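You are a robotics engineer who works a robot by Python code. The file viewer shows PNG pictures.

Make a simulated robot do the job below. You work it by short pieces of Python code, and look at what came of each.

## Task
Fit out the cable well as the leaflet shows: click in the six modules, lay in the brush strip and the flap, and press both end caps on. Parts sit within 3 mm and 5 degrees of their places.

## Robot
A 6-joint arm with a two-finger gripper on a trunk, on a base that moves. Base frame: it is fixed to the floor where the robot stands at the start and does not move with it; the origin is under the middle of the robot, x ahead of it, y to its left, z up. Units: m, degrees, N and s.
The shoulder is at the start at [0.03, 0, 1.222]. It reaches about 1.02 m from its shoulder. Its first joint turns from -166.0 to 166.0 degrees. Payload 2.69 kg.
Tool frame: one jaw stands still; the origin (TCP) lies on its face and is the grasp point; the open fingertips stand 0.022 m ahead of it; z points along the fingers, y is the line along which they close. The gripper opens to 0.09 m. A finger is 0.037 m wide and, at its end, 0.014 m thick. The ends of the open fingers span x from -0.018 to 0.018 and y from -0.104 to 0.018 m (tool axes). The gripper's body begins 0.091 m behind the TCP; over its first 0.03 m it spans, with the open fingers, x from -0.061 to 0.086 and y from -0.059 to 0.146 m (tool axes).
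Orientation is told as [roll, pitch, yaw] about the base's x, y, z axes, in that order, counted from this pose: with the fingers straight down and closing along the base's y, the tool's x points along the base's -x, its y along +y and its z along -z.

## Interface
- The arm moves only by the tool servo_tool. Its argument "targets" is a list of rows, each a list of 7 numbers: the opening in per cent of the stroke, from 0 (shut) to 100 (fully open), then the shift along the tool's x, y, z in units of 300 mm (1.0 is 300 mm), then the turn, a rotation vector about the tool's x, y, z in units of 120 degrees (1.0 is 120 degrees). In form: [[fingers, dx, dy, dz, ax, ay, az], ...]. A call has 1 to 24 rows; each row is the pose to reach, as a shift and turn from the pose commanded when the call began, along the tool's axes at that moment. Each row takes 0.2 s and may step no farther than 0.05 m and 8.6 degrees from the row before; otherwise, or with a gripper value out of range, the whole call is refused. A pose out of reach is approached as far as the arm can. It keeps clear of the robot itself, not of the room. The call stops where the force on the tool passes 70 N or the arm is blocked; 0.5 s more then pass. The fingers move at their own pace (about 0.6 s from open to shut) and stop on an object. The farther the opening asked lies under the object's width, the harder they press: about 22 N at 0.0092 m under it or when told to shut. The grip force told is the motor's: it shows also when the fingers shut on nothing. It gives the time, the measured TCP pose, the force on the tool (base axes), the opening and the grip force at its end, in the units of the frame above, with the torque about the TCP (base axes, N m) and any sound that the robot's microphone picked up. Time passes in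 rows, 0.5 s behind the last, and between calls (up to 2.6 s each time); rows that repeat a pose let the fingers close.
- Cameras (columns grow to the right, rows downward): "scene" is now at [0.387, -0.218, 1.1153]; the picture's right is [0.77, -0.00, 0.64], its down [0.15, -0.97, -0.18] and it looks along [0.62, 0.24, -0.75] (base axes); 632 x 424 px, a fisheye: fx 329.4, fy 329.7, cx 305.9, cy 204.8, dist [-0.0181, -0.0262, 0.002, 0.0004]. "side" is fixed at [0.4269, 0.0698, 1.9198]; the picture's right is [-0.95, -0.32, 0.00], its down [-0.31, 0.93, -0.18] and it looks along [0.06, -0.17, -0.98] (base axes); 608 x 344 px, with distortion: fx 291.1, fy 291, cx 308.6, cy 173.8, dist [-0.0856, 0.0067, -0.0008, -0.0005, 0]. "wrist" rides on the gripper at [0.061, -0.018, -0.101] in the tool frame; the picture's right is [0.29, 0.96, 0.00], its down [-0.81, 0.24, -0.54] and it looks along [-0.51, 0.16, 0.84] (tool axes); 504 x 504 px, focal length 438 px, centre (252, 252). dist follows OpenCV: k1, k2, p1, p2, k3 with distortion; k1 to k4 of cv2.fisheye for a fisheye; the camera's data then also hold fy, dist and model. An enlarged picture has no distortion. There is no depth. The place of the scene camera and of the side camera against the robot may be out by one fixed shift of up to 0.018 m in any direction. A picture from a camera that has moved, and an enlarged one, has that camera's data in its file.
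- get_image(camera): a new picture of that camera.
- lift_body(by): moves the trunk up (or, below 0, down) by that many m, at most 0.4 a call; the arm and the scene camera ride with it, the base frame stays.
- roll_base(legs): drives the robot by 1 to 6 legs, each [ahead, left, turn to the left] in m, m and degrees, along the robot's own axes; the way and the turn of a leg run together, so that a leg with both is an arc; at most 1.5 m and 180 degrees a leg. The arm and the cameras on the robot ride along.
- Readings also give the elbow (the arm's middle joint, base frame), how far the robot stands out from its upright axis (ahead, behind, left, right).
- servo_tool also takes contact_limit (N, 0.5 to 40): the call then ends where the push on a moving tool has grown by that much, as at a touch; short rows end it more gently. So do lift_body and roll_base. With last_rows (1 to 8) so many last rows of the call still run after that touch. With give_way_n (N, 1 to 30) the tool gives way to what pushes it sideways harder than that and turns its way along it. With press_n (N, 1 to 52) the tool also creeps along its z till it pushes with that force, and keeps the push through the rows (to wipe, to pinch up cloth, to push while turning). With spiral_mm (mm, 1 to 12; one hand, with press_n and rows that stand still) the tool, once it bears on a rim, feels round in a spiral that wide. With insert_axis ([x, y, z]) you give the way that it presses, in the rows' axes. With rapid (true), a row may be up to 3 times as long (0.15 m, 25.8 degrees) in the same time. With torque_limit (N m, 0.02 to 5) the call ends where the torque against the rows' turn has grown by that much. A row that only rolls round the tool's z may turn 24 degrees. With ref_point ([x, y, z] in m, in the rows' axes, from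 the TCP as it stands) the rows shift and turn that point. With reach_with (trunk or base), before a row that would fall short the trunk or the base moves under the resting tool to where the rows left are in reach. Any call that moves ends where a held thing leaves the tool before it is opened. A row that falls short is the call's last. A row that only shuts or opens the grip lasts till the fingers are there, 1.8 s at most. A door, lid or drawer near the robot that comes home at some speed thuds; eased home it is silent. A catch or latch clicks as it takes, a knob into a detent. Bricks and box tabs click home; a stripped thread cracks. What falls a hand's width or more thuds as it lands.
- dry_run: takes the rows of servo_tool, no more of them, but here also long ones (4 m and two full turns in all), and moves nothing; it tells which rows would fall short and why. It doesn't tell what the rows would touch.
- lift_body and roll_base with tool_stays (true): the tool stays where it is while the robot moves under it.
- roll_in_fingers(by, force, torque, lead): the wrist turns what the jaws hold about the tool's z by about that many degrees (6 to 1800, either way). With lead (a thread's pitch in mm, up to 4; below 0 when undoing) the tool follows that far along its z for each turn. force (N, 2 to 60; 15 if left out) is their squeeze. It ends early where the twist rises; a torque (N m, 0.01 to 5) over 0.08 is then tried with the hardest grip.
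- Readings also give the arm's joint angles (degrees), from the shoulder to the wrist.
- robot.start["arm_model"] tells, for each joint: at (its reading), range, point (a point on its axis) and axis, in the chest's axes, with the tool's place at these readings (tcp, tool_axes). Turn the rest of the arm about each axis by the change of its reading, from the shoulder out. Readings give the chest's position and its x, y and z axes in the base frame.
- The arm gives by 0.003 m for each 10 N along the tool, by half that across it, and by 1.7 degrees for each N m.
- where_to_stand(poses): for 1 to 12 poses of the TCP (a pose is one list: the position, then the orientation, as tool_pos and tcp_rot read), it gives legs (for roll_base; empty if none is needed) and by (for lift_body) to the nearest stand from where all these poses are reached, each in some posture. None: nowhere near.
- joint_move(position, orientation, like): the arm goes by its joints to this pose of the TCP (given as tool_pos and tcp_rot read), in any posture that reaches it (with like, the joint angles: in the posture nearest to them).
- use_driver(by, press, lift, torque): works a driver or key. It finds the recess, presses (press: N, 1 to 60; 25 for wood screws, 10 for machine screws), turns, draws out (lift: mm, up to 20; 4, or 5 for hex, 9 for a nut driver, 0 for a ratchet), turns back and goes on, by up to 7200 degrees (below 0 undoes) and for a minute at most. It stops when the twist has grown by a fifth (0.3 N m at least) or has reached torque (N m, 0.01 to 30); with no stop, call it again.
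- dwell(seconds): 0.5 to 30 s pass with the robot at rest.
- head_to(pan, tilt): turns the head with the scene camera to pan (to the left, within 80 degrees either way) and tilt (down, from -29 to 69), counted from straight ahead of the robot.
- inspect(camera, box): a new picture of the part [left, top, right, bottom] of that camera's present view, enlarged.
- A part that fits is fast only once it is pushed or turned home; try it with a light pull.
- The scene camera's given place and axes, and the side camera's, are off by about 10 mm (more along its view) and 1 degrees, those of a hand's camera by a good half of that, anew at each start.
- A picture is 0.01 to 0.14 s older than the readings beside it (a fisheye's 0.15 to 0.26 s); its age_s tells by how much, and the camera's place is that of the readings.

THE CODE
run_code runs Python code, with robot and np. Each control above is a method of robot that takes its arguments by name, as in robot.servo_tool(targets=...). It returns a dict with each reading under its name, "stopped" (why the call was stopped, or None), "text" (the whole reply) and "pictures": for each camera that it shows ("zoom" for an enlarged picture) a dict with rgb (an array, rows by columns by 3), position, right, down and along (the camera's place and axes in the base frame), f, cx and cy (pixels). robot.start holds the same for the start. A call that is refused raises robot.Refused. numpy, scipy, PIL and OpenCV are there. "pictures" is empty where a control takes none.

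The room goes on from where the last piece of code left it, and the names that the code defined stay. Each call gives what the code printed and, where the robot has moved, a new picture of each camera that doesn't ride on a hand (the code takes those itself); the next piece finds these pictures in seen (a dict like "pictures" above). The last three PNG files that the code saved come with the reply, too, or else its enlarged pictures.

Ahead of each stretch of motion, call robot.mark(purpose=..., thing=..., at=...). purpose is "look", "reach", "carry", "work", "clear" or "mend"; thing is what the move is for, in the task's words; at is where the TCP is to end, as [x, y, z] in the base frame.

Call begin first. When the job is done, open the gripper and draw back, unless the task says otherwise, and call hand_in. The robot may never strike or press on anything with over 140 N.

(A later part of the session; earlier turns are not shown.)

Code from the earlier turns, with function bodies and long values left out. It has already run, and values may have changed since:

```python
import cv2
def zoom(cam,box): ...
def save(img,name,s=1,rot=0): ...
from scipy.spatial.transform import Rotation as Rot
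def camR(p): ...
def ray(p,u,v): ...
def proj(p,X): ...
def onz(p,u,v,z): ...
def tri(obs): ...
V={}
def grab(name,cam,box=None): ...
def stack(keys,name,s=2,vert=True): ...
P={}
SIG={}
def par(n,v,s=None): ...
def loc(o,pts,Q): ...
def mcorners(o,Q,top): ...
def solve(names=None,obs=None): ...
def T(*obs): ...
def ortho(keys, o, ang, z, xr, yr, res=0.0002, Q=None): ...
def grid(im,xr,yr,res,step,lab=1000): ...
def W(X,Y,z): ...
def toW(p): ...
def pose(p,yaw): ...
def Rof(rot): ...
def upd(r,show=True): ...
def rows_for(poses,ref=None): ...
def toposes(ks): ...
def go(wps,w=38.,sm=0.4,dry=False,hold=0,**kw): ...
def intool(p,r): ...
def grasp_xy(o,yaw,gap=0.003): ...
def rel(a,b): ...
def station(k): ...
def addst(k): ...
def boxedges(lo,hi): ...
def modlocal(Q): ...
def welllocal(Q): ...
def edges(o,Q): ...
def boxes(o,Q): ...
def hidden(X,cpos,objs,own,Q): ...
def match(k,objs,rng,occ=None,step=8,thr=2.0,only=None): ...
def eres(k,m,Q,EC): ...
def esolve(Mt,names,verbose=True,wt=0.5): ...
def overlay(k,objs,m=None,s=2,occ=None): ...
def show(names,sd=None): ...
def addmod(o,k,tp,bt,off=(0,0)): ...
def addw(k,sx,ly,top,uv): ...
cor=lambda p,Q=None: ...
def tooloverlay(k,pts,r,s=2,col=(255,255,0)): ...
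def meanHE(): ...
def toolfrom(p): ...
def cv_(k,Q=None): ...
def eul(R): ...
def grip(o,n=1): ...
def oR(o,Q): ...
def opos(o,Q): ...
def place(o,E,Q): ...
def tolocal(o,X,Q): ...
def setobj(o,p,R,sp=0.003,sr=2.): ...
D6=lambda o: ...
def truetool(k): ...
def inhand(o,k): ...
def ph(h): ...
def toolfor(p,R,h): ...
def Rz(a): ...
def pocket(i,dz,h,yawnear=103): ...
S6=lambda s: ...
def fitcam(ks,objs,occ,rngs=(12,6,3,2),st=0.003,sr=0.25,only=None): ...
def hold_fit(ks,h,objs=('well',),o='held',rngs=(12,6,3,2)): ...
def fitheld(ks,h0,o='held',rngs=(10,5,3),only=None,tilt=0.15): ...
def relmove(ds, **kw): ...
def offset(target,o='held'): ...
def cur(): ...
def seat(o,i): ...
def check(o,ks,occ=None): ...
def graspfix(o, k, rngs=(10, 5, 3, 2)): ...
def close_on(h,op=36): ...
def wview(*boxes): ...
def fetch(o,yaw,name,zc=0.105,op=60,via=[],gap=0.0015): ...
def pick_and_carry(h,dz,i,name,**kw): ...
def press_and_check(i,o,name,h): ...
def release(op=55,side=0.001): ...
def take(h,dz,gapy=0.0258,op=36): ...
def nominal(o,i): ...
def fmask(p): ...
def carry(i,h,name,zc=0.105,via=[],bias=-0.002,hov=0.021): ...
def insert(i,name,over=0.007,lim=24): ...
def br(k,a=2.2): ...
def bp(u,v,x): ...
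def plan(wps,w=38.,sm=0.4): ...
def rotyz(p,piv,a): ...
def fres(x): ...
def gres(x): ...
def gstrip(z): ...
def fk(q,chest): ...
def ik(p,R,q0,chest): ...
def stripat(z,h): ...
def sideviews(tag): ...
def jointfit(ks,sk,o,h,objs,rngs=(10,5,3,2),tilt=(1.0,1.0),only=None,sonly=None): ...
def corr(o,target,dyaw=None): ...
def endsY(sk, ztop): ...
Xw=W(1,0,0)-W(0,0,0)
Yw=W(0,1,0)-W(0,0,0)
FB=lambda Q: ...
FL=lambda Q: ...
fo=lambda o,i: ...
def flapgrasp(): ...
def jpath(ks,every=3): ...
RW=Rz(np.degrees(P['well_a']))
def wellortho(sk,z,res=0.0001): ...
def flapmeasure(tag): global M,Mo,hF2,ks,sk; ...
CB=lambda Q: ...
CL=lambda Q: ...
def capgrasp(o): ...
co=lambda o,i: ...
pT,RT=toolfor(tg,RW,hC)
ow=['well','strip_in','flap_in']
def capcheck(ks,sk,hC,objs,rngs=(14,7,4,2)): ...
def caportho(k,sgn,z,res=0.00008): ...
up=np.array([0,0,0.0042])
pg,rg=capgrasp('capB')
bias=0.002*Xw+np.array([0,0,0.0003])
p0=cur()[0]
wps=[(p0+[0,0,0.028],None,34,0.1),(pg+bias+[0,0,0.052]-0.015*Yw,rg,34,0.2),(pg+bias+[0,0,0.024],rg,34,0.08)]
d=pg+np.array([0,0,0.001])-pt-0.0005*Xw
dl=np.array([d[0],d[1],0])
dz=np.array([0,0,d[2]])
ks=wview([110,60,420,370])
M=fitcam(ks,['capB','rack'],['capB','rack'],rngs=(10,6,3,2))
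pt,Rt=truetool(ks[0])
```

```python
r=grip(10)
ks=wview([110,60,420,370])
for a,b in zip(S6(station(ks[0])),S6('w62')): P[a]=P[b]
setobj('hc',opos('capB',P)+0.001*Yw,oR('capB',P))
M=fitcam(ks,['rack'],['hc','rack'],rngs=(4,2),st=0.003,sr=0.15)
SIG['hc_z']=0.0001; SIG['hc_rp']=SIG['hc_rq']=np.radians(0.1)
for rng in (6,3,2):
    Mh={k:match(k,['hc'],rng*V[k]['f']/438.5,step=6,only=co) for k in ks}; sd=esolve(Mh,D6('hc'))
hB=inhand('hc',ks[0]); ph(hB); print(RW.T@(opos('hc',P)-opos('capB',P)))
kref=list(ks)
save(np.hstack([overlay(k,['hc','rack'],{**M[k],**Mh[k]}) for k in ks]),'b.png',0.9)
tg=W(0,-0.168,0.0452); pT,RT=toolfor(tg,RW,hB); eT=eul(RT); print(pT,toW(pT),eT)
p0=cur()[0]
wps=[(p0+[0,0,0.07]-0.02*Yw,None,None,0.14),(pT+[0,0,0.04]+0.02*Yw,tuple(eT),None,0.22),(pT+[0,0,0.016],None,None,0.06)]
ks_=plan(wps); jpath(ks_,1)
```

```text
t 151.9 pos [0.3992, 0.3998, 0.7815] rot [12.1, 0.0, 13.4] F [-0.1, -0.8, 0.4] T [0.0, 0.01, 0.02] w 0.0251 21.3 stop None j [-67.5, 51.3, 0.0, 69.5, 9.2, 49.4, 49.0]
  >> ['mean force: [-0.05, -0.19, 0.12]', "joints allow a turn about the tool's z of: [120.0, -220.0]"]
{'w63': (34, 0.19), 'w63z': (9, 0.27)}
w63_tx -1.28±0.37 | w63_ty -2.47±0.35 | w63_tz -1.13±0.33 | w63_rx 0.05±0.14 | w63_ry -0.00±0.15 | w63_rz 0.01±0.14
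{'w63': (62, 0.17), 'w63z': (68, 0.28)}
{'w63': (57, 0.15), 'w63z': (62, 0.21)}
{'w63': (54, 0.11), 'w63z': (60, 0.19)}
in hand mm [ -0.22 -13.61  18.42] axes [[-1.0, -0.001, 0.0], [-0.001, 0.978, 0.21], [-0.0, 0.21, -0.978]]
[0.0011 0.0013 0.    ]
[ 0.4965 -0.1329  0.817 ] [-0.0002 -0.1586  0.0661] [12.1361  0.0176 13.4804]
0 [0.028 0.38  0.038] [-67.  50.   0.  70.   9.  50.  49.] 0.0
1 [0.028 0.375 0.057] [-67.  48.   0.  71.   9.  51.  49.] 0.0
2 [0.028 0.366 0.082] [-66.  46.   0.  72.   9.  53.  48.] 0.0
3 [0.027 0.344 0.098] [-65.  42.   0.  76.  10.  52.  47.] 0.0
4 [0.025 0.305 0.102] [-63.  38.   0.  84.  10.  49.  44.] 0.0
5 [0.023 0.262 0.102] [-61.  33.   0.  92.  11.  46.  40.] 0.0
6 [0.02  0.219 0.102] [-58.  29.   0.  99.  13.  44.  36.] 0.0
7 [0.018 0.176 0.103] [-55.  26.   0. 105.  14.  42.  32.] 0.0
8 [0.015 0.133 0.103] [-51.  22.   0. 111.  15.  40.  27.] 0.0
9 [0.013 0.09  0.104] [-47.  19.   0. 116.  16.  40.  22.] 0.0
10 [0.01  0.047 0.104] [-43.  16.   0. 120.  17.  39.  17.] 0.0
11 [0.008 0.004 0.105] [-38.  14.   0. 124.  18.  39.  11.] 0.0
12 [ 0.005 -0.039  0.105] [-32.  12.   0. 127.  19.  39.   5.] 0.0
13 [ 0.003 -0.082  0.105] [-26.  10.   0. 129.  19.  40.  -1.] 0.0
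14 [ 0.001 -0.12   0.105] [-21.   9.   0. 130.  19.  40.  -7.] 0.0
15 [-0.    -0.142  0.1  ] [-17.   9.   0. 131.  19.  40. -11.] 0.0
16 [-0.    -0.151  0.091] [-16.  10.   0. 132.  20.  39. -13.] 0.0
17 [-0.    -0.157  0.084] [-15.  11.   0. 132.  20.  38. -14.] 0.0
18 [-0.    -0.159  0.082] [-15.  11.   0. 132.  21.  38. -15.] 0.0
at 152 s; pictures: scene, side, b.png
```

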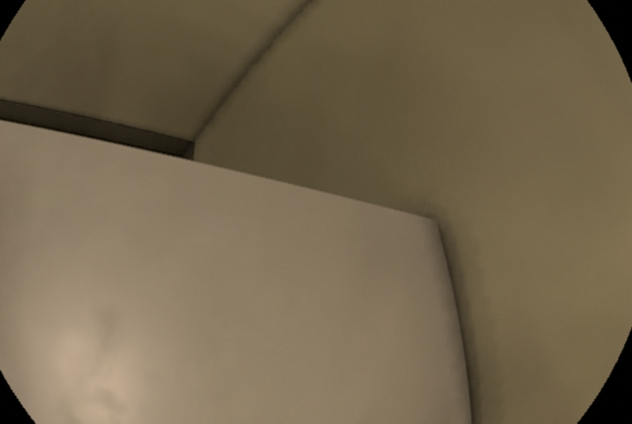

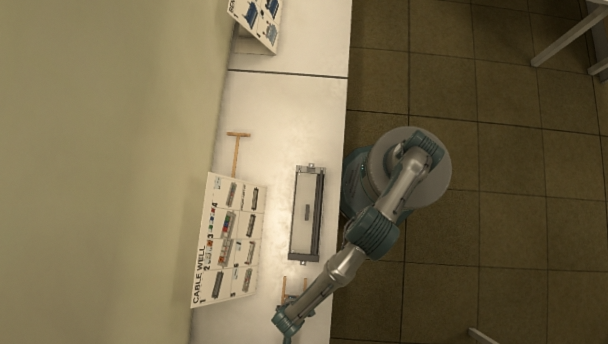

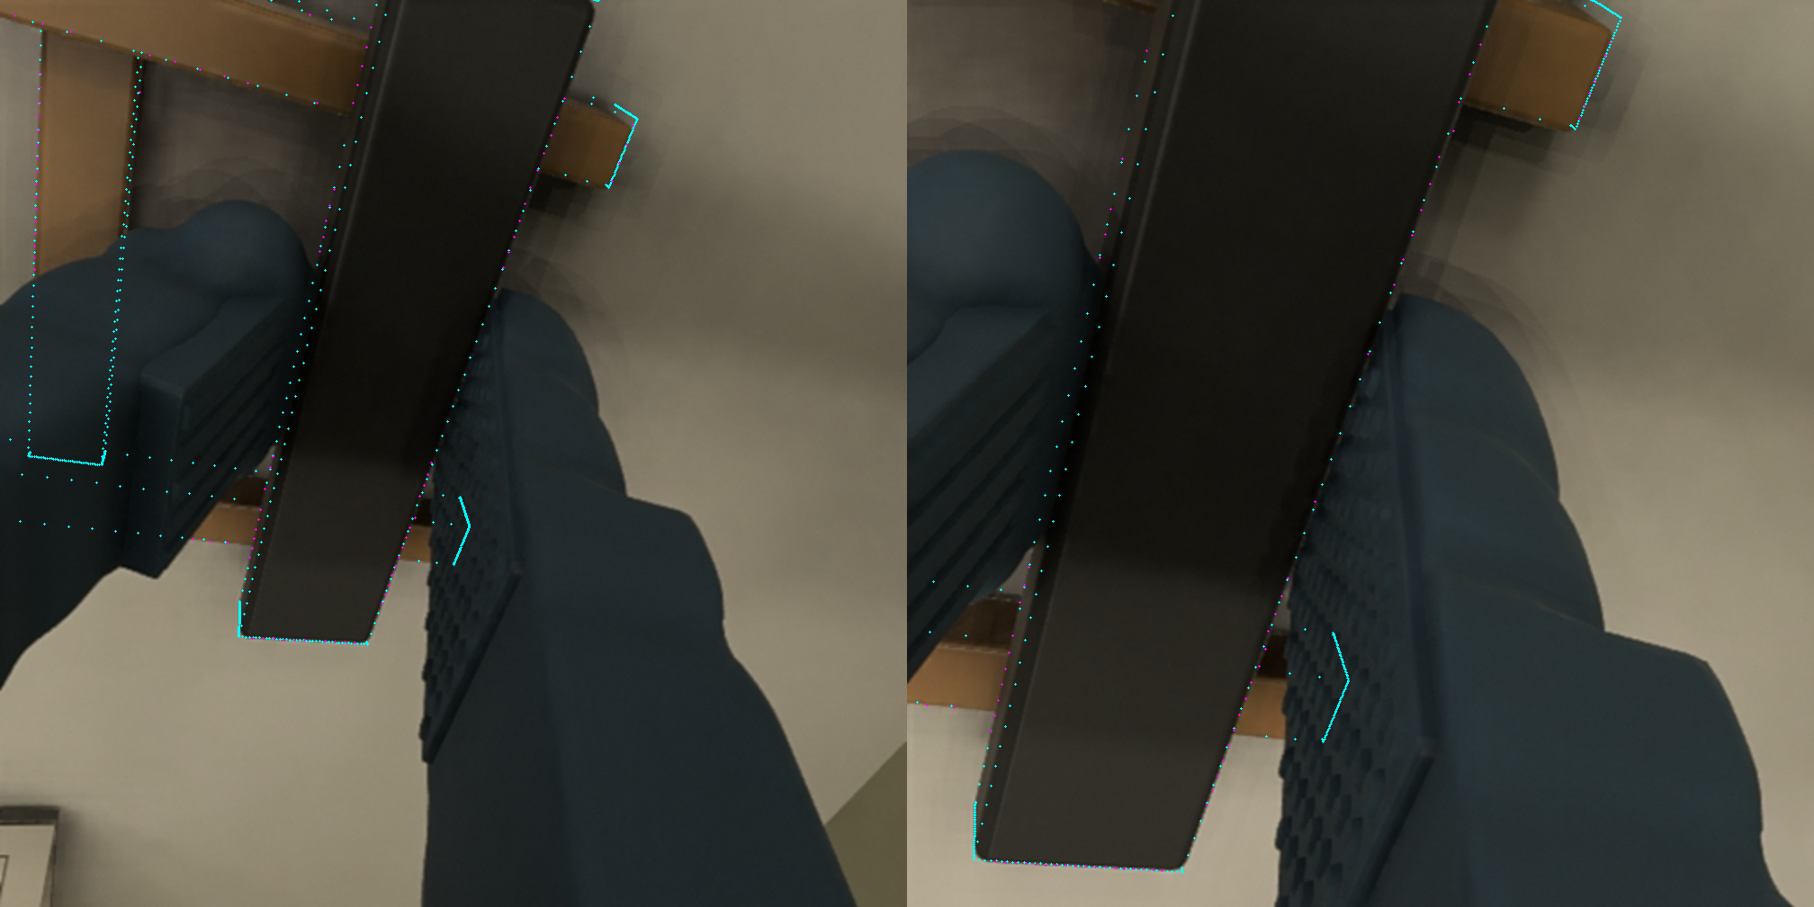

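```python
robot.mark(purpose='carry',thing='end cap',at=[float(x) for x in pT])
b=0.0015*Xw
wps=[(p0+[0,0,0.073]-0.02*Yw,None,None,0.13),(pT+b+[0,0,0.042]+0.02*Yw,tuple(eT),None,0.22),(pT+b+[0,0,0.017],None,None,0.06)]
go(wps)
ks=wview([110,60,420,370],[250,0,500,250]); sk=sideviews('64')
for a,b_ in zip(S6(station(ks[0])),S6('w54')): P[a]=P[b_]*0.5
M=capcheck(ks,sk,hB,ow)
zc=toW(opos('hc',P))[2]
save(np.vstack([caportho(sk[0],-1,zc+0.009),caportho('s55A',-1,0.045)]),'a.png',1.5)
save(np.hstack([overlay(k,ow+['hc'],M[k]) for k in (ks[0],ks[2])]),'b.png',0.9)
```

```text
t 156.1 pos [0.4971, -0.1326, 0.8354] rot [11.9, 0.0, 13.4] F [-0.3, -0.5, -0.2] T [-0.02, 0.02, 0.02] w 0.0251 21.5 stop None j [-16.1, 10.5, 0.0, 132.3, 19.5, 38.1, -12.5]
  >> ["joints allow a turn about the tool's z of: [180.0, -160.0]"]
{'w64': (94, 0.42), 'w64z': (28, 0.49), 'w64y': (62, 0.67)}
w64_tx -1.36±0.80 | w64_ty -2.18±0.51 | w64_tz -1.89±0.41 | w64_rx -0.06±0.13 | w64_ry 0.04±0.21 | w64_rz -0.16±0.16
{'w64': (85, 0.3), 'w64z': (23, 0.43), 'w64y': (64, 0.52)}
w64_tx -1.73±0.81 | w64_ty -2.31±0.50 | w64_tz -1.92±0.41 | w64_rx -0.06±0.13 | w64_ry 0.01±0.20 | w64_rz -0.12±0.16
cap in well mm [  -0.56 -170.8    64.46] [-0.35  0.    0.03]
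at 156 s; pictures: scene, side, a.png, b.png
```

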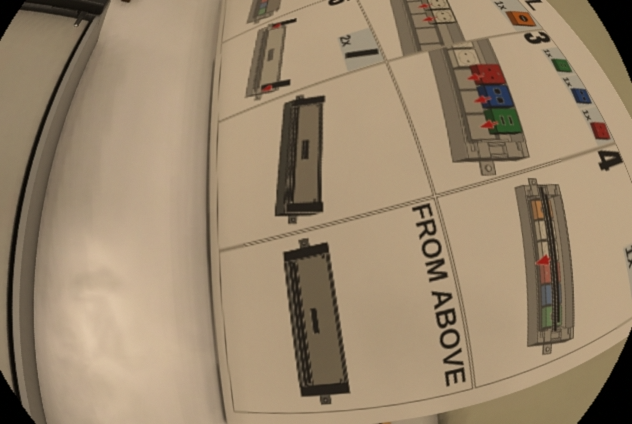

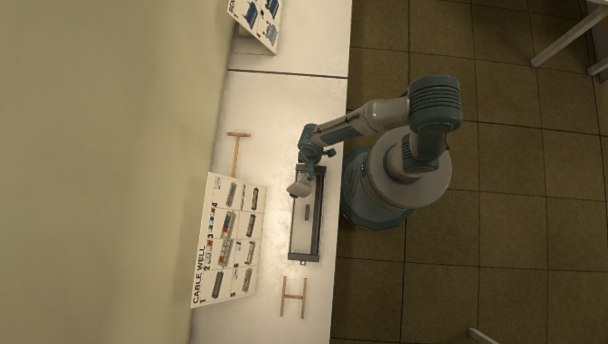

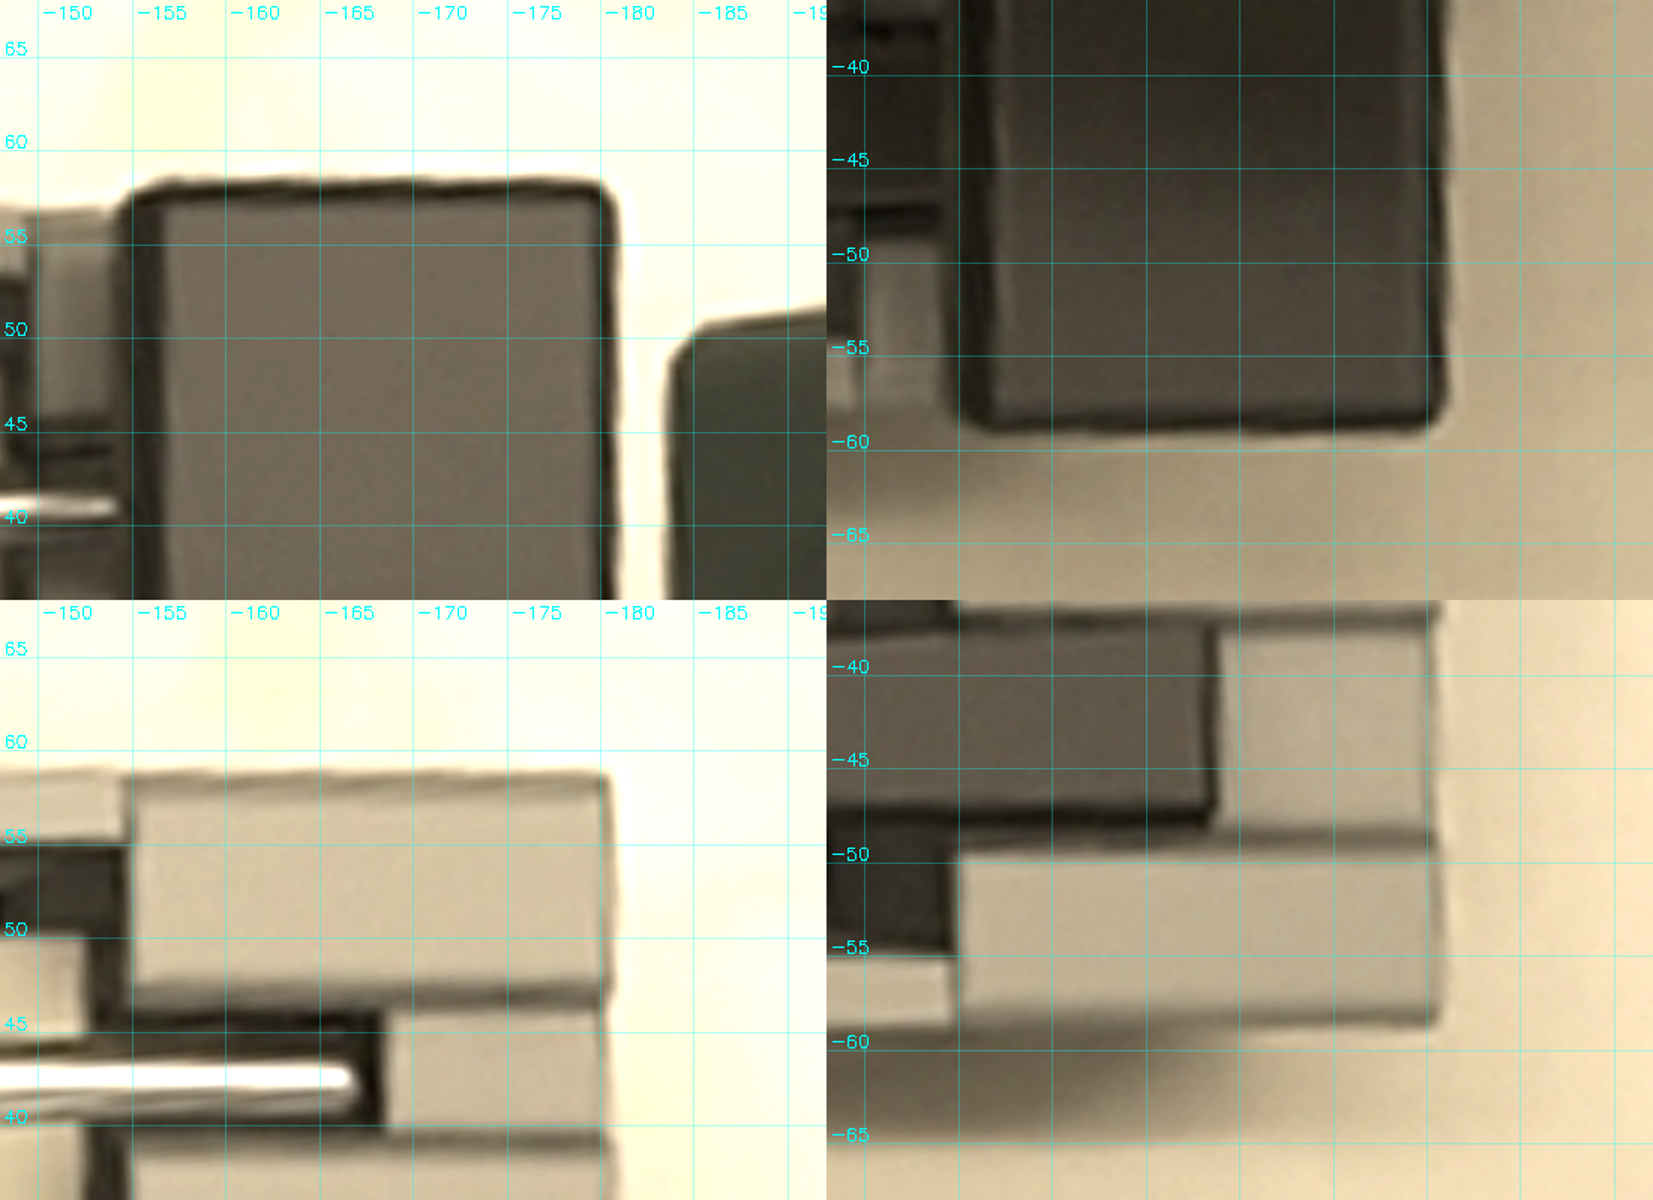

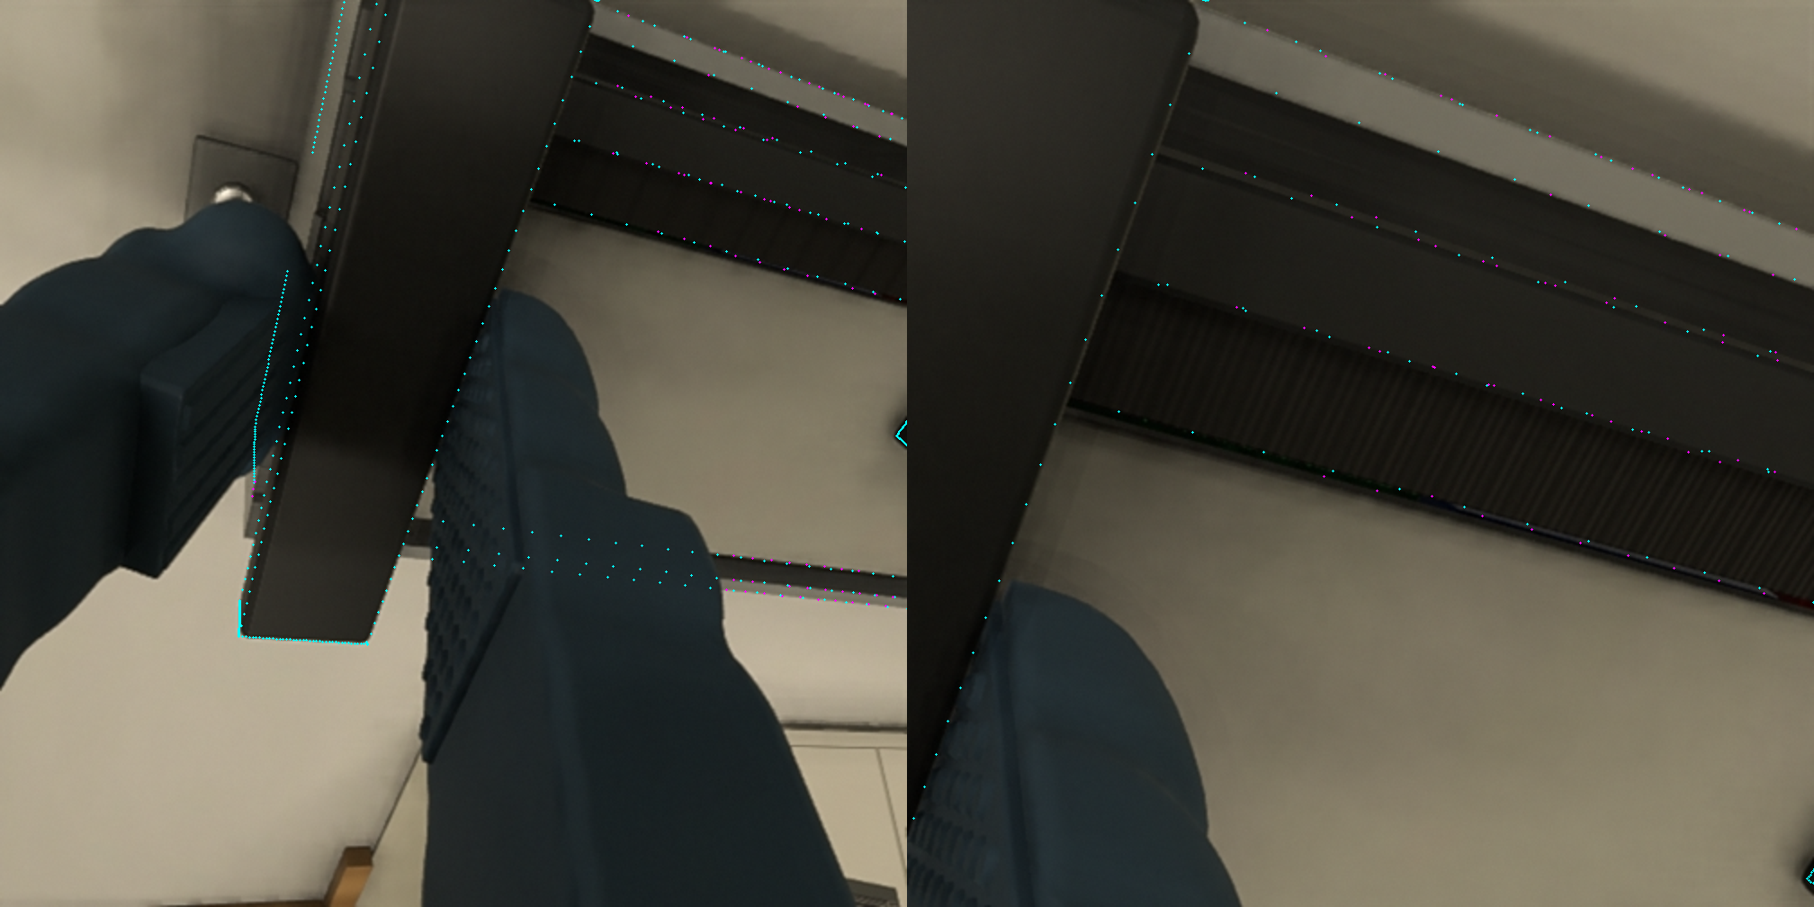

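```python
robot.mark(purpose='work',thing='end cap',at=[float(x) for x in pT])
d=0.0003*Xw+0.0003*Yw
r=relmove([(d+np.array([0,0,-z]),None) for z in (0.0045,0.009,0.0125,0.016,0.019,0.0215)],contact_limit=13)
sk=sideviews('65'); ks=wview([110,60,420,370],[250,0,500,250])
print(toW(cur()[0]))
for a,b_ in zip(S6(station(ks[0])),S6('w64')): P[a]=P[b_]
M=capcheck(ks,sk,hB,ow,rngs=(8,4,2))
zc=toW(opos('hc',P))[2]
save(caportho(sk[0],-1,zc+0.009),'a.png',1.5); save(np.hstack([br(ks[0],1.8),br(kref[0],1.8)]),'b.png',1.6)
```

```text
t 157.6 pos [0.4974, -0.1322, 0.8183] rot [12.1, -0.2, 13.3] F [-1.0, 0.3, 12.3] T [0.07, 0.11, 0.01] w 0.0251 22.1 stop None j [-16.1, 12.9, 0.0, 133.1, 21.3, 35.1, -14.6]
  >> ["joints allow a turn about the tool's z of: [180.0, -150.0]", 'heard: snap']
[ 0.0003 -0.1582  0.0669]
{'w65': (54, 0.18), 'w65z': (16, 1.13), 'w65y': (53, 0.57)}
w65_tx -1.91±0.50 | w65_ty -0.89±0.50 | w65_tz -0.79±0.45 | w65_rx -0.00±0.13 | w65_ry 0.05±0.21 | w65_rz 0.04±0.18
{'w65': (57, 0.22), 'w65z': (18, 0.56), 'w65y': (50, 0.69)}
w65_tx -1.86±0.51 | w65_ty -0.45±0.46 | w65_tz -0.91±0.40 | w65_rx 0.09±0.13 | w65_ry 0.04±0.20 | w65_rz -0.02±0.18
cap in well mm [  -0.35 -169.87   45.44] [-0.01 -0.05 -0.02]
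at 158 s; pictures: scene, side, a.png, b.png
```

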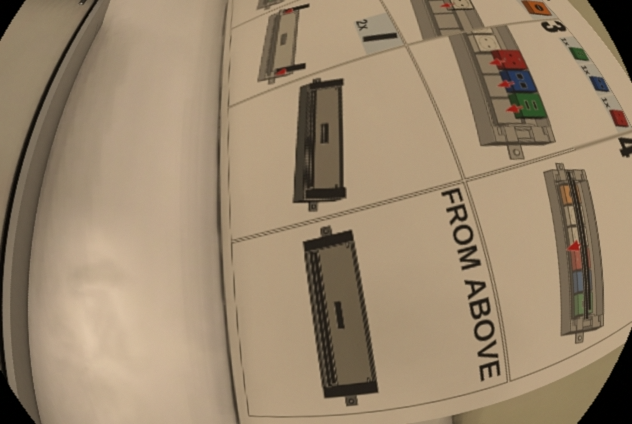

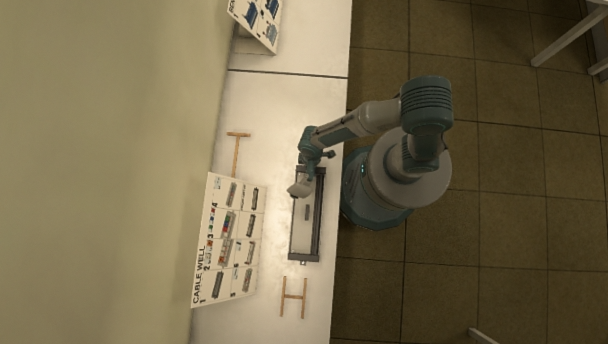

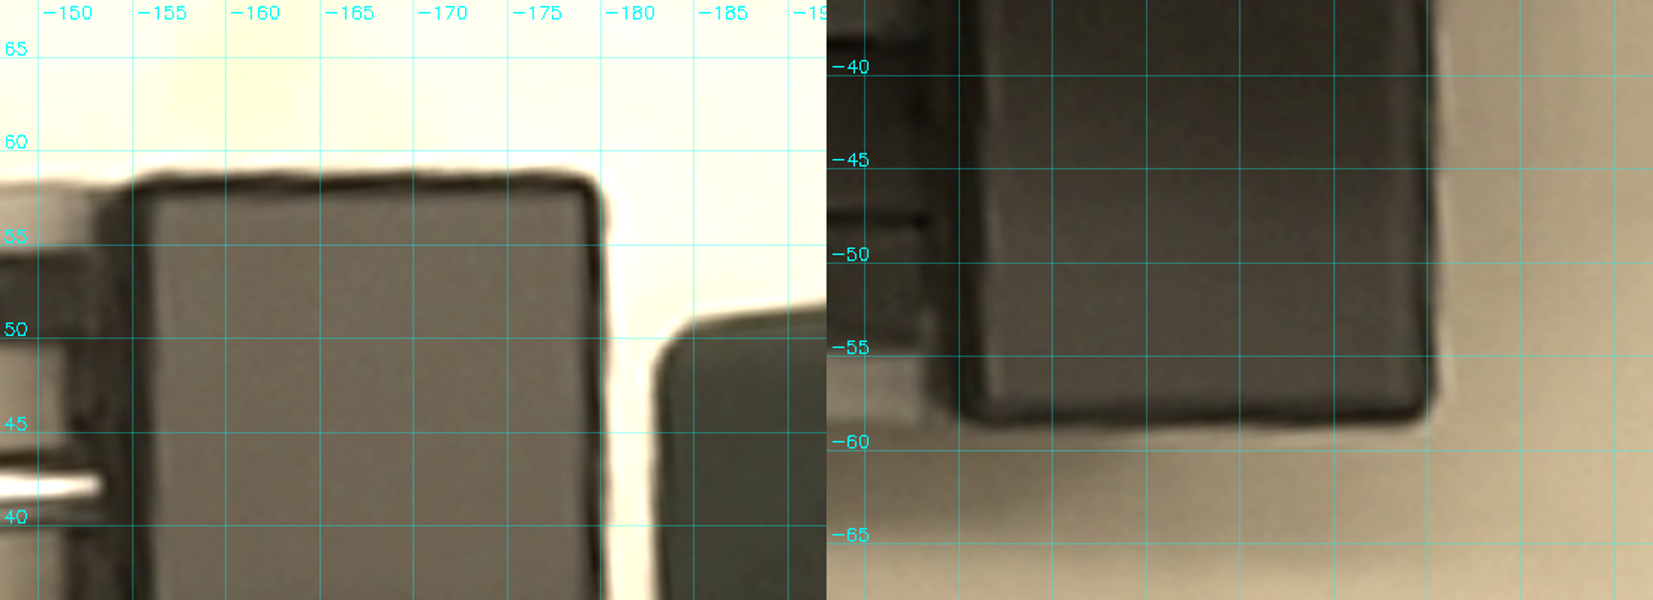

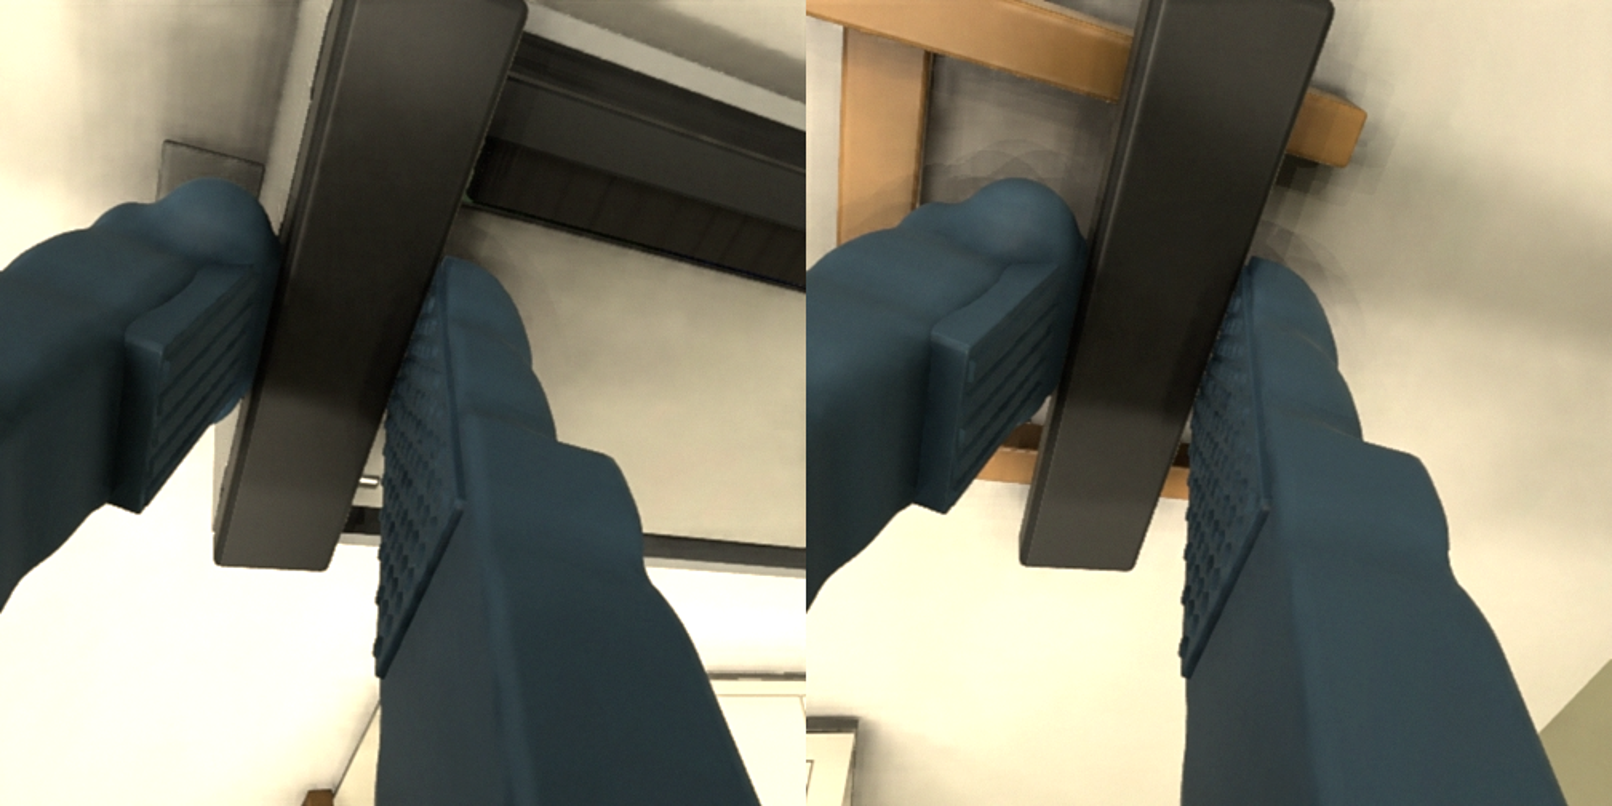

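```python
setobj('capB_in',W(0,-0.168,0.0452),RW)
pe=W(-0.01,-0.31,0.19)
robot.mark(purpose='clear',thing='end cap',at=[float(x) for x in pe])
up=np.array([0,0,0.0038])
r=relmove([(up,None),(up+0.001*Yw,34)])
p0=cur()[0]
wps=[(p0+[0,0,0.035],None,45,0.12),(pe,(6,0,13.4),90,0.2)]
go(wps)
grab('sEnd','side',[262,158,352,272]); sk=sideviews('66'); grab('c66','scene'); ks=wview()
save(br('sEnd',1.3),'a.png',2.5); save(np.vstack([br(k,1.3) for k in sk]),'b.png',2)
```

```text
t 158.4 pos [0.4973, -0.1317, 0.8181] rot [12.1, -0.1, 13.3] F [-0.1, 1.1, -0.7] T [-0.01, -0.04, 0.0] w 0.034 0.1 stop None j [-16.2, 12.8, 0.0, 133.1, 21.3, 35.1, -14.5]
  >> ["joints allow a turn about the tool's z of: [180.0, -150.0]"]
t 161.1 pos [0.5215, -0.2812, 0.9423] rot [6.0, -0.3, 13.6] F [-0.3, -0.2, -0.1] T [-0.06, -0.03, -0.01] w 0.0904 0.1 stop None j [3.5, 0.4, 0.0, 123.9, 6.9, 57.3, -20.6]
  >> ["joints allow a turn about the tool's z of: [190.0, -150.0]"]
at 161 s; pictures: scene, side, a.png, b.png
```

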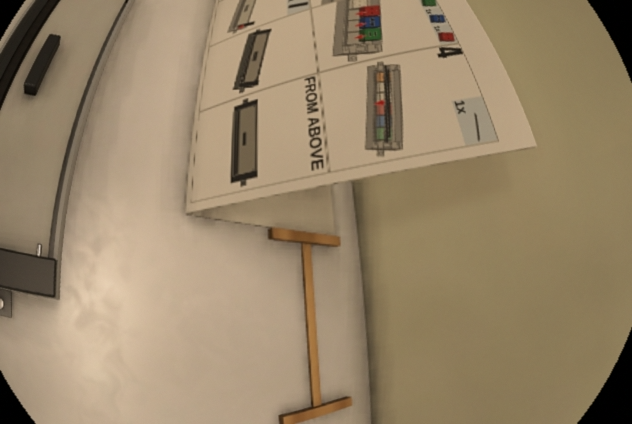

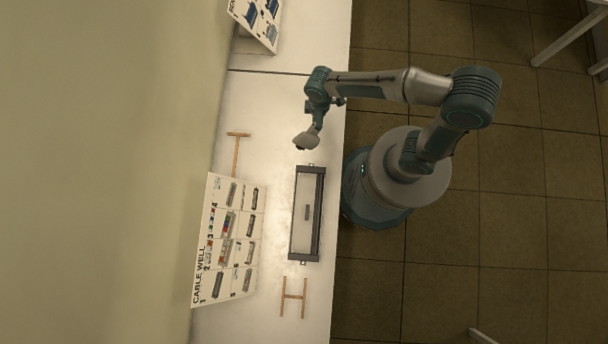

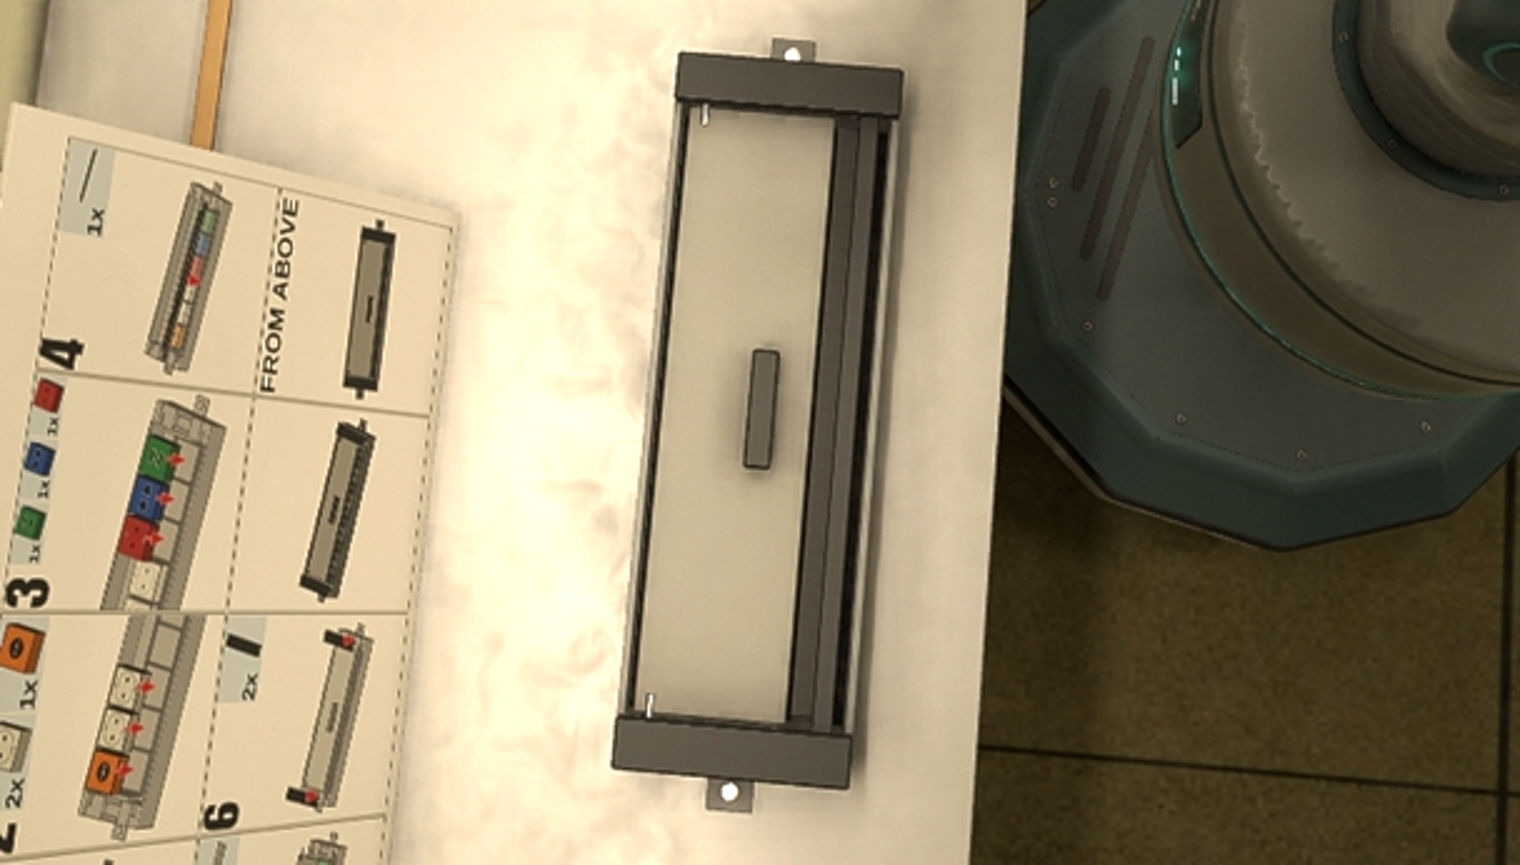

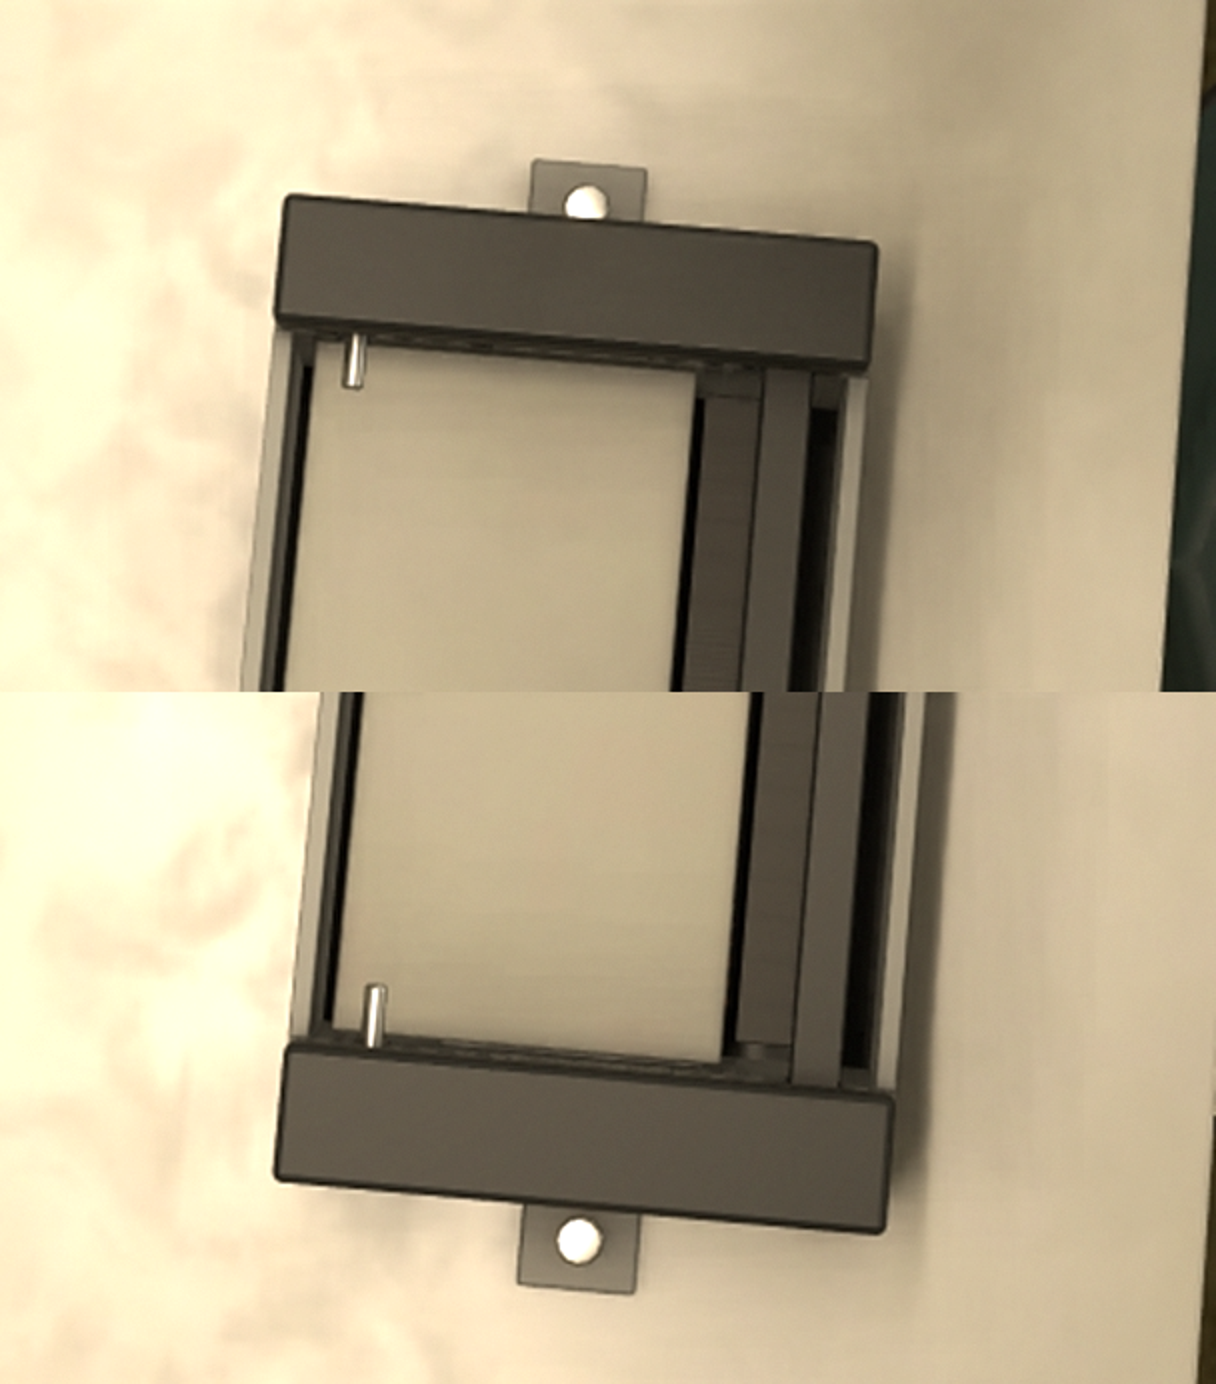

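```python
grab('c66A','scene',[0,200,130,330]); grab('c66B','scene',[0,0,160,160]); grab('w66z','wrist',[340,0,504,260]); addst('c66')
allo=['well','strip_in','flap_in','capA_in','capB_in']
kk=['s66A','s66B','c66A','c66B','w66','w66z']
for rng in (8,4,2):
    Mw={k:match(k,['well'],rng,occ=allo,step=6) for k in kk}; esolve(Mw,S6('c66')+S6('w66'),verbose=False)
tg={o:opos(o,P).copy() for o in allo[1:]}
for o in allo[1:]: setobj(o,opos(o,P),RW,sp=0.003,sr=1.5)
on=lambda o,i: fo(o,i) if o=='flap_in' else i<12
for rng in (4,3,2):
    Mo={k:match(k,allo[1:],rng,occ=allo,step=6,only=on) for k in kk}; sd=esolve(Mo,sum([D6(o) for o in allo[1:]],[]),verbose=rng==2)
for o in allo[1:]: print(o,'offset mm',(RW.T@(opos(o,P)-tg[o])*1000).round(1),'deg',Rot.from_matrix(RW.T@oR(o,P)).as_euler('xyz',degrees=True).round(1))
save(np.hstack([cv2.resize(br(k,1.5),(640,640)) for k in ('c66A','c66B','w66z')]),'a.png')
```

```text
{'s66A': (77, 0.28), 's66B': (80, 0.13), 'c66A': (44, 0.32), 'c66B': (145, 0.11), 'w66': (67, 0.23), 'w66z': (63, 0.2)}
strip_in offset mm [-0.4  0.  -0.7] deg [0.1 0.2 0. ]
flap_in offset mm [-0.3  0.8  0.3] deg [-0.1 -0.5 -0.1]
capA_in offset mm [-0.   0.1  0.5] deg [ 0.2 -0.1  0. ]
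capB_in offset mm [0.  0.  0.3] deg [-1.7  0.3  0.1]
at 161 s; pictures: a.png
```

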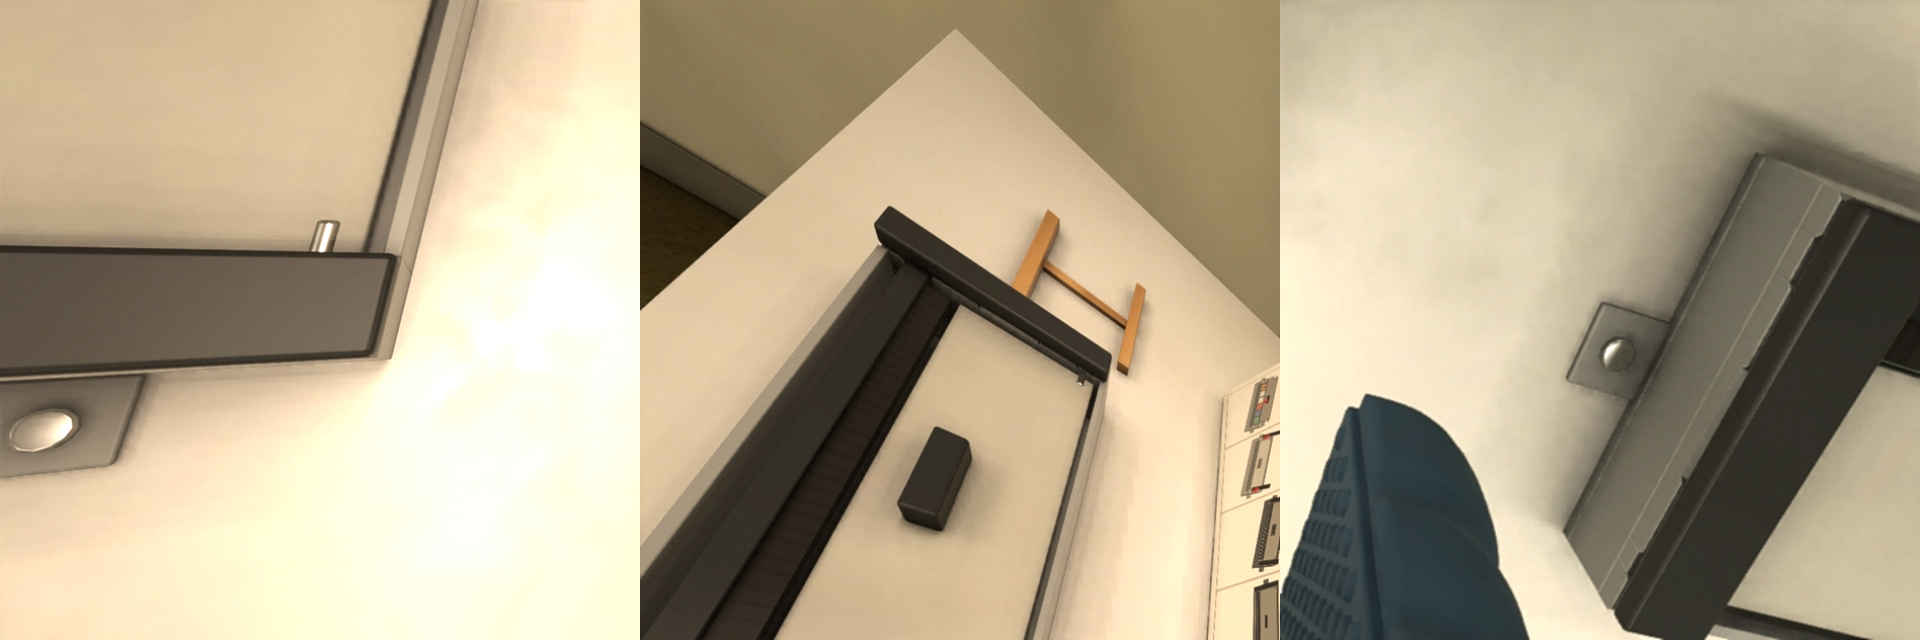

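Request:
hand_in()

```text
Handed in.
```

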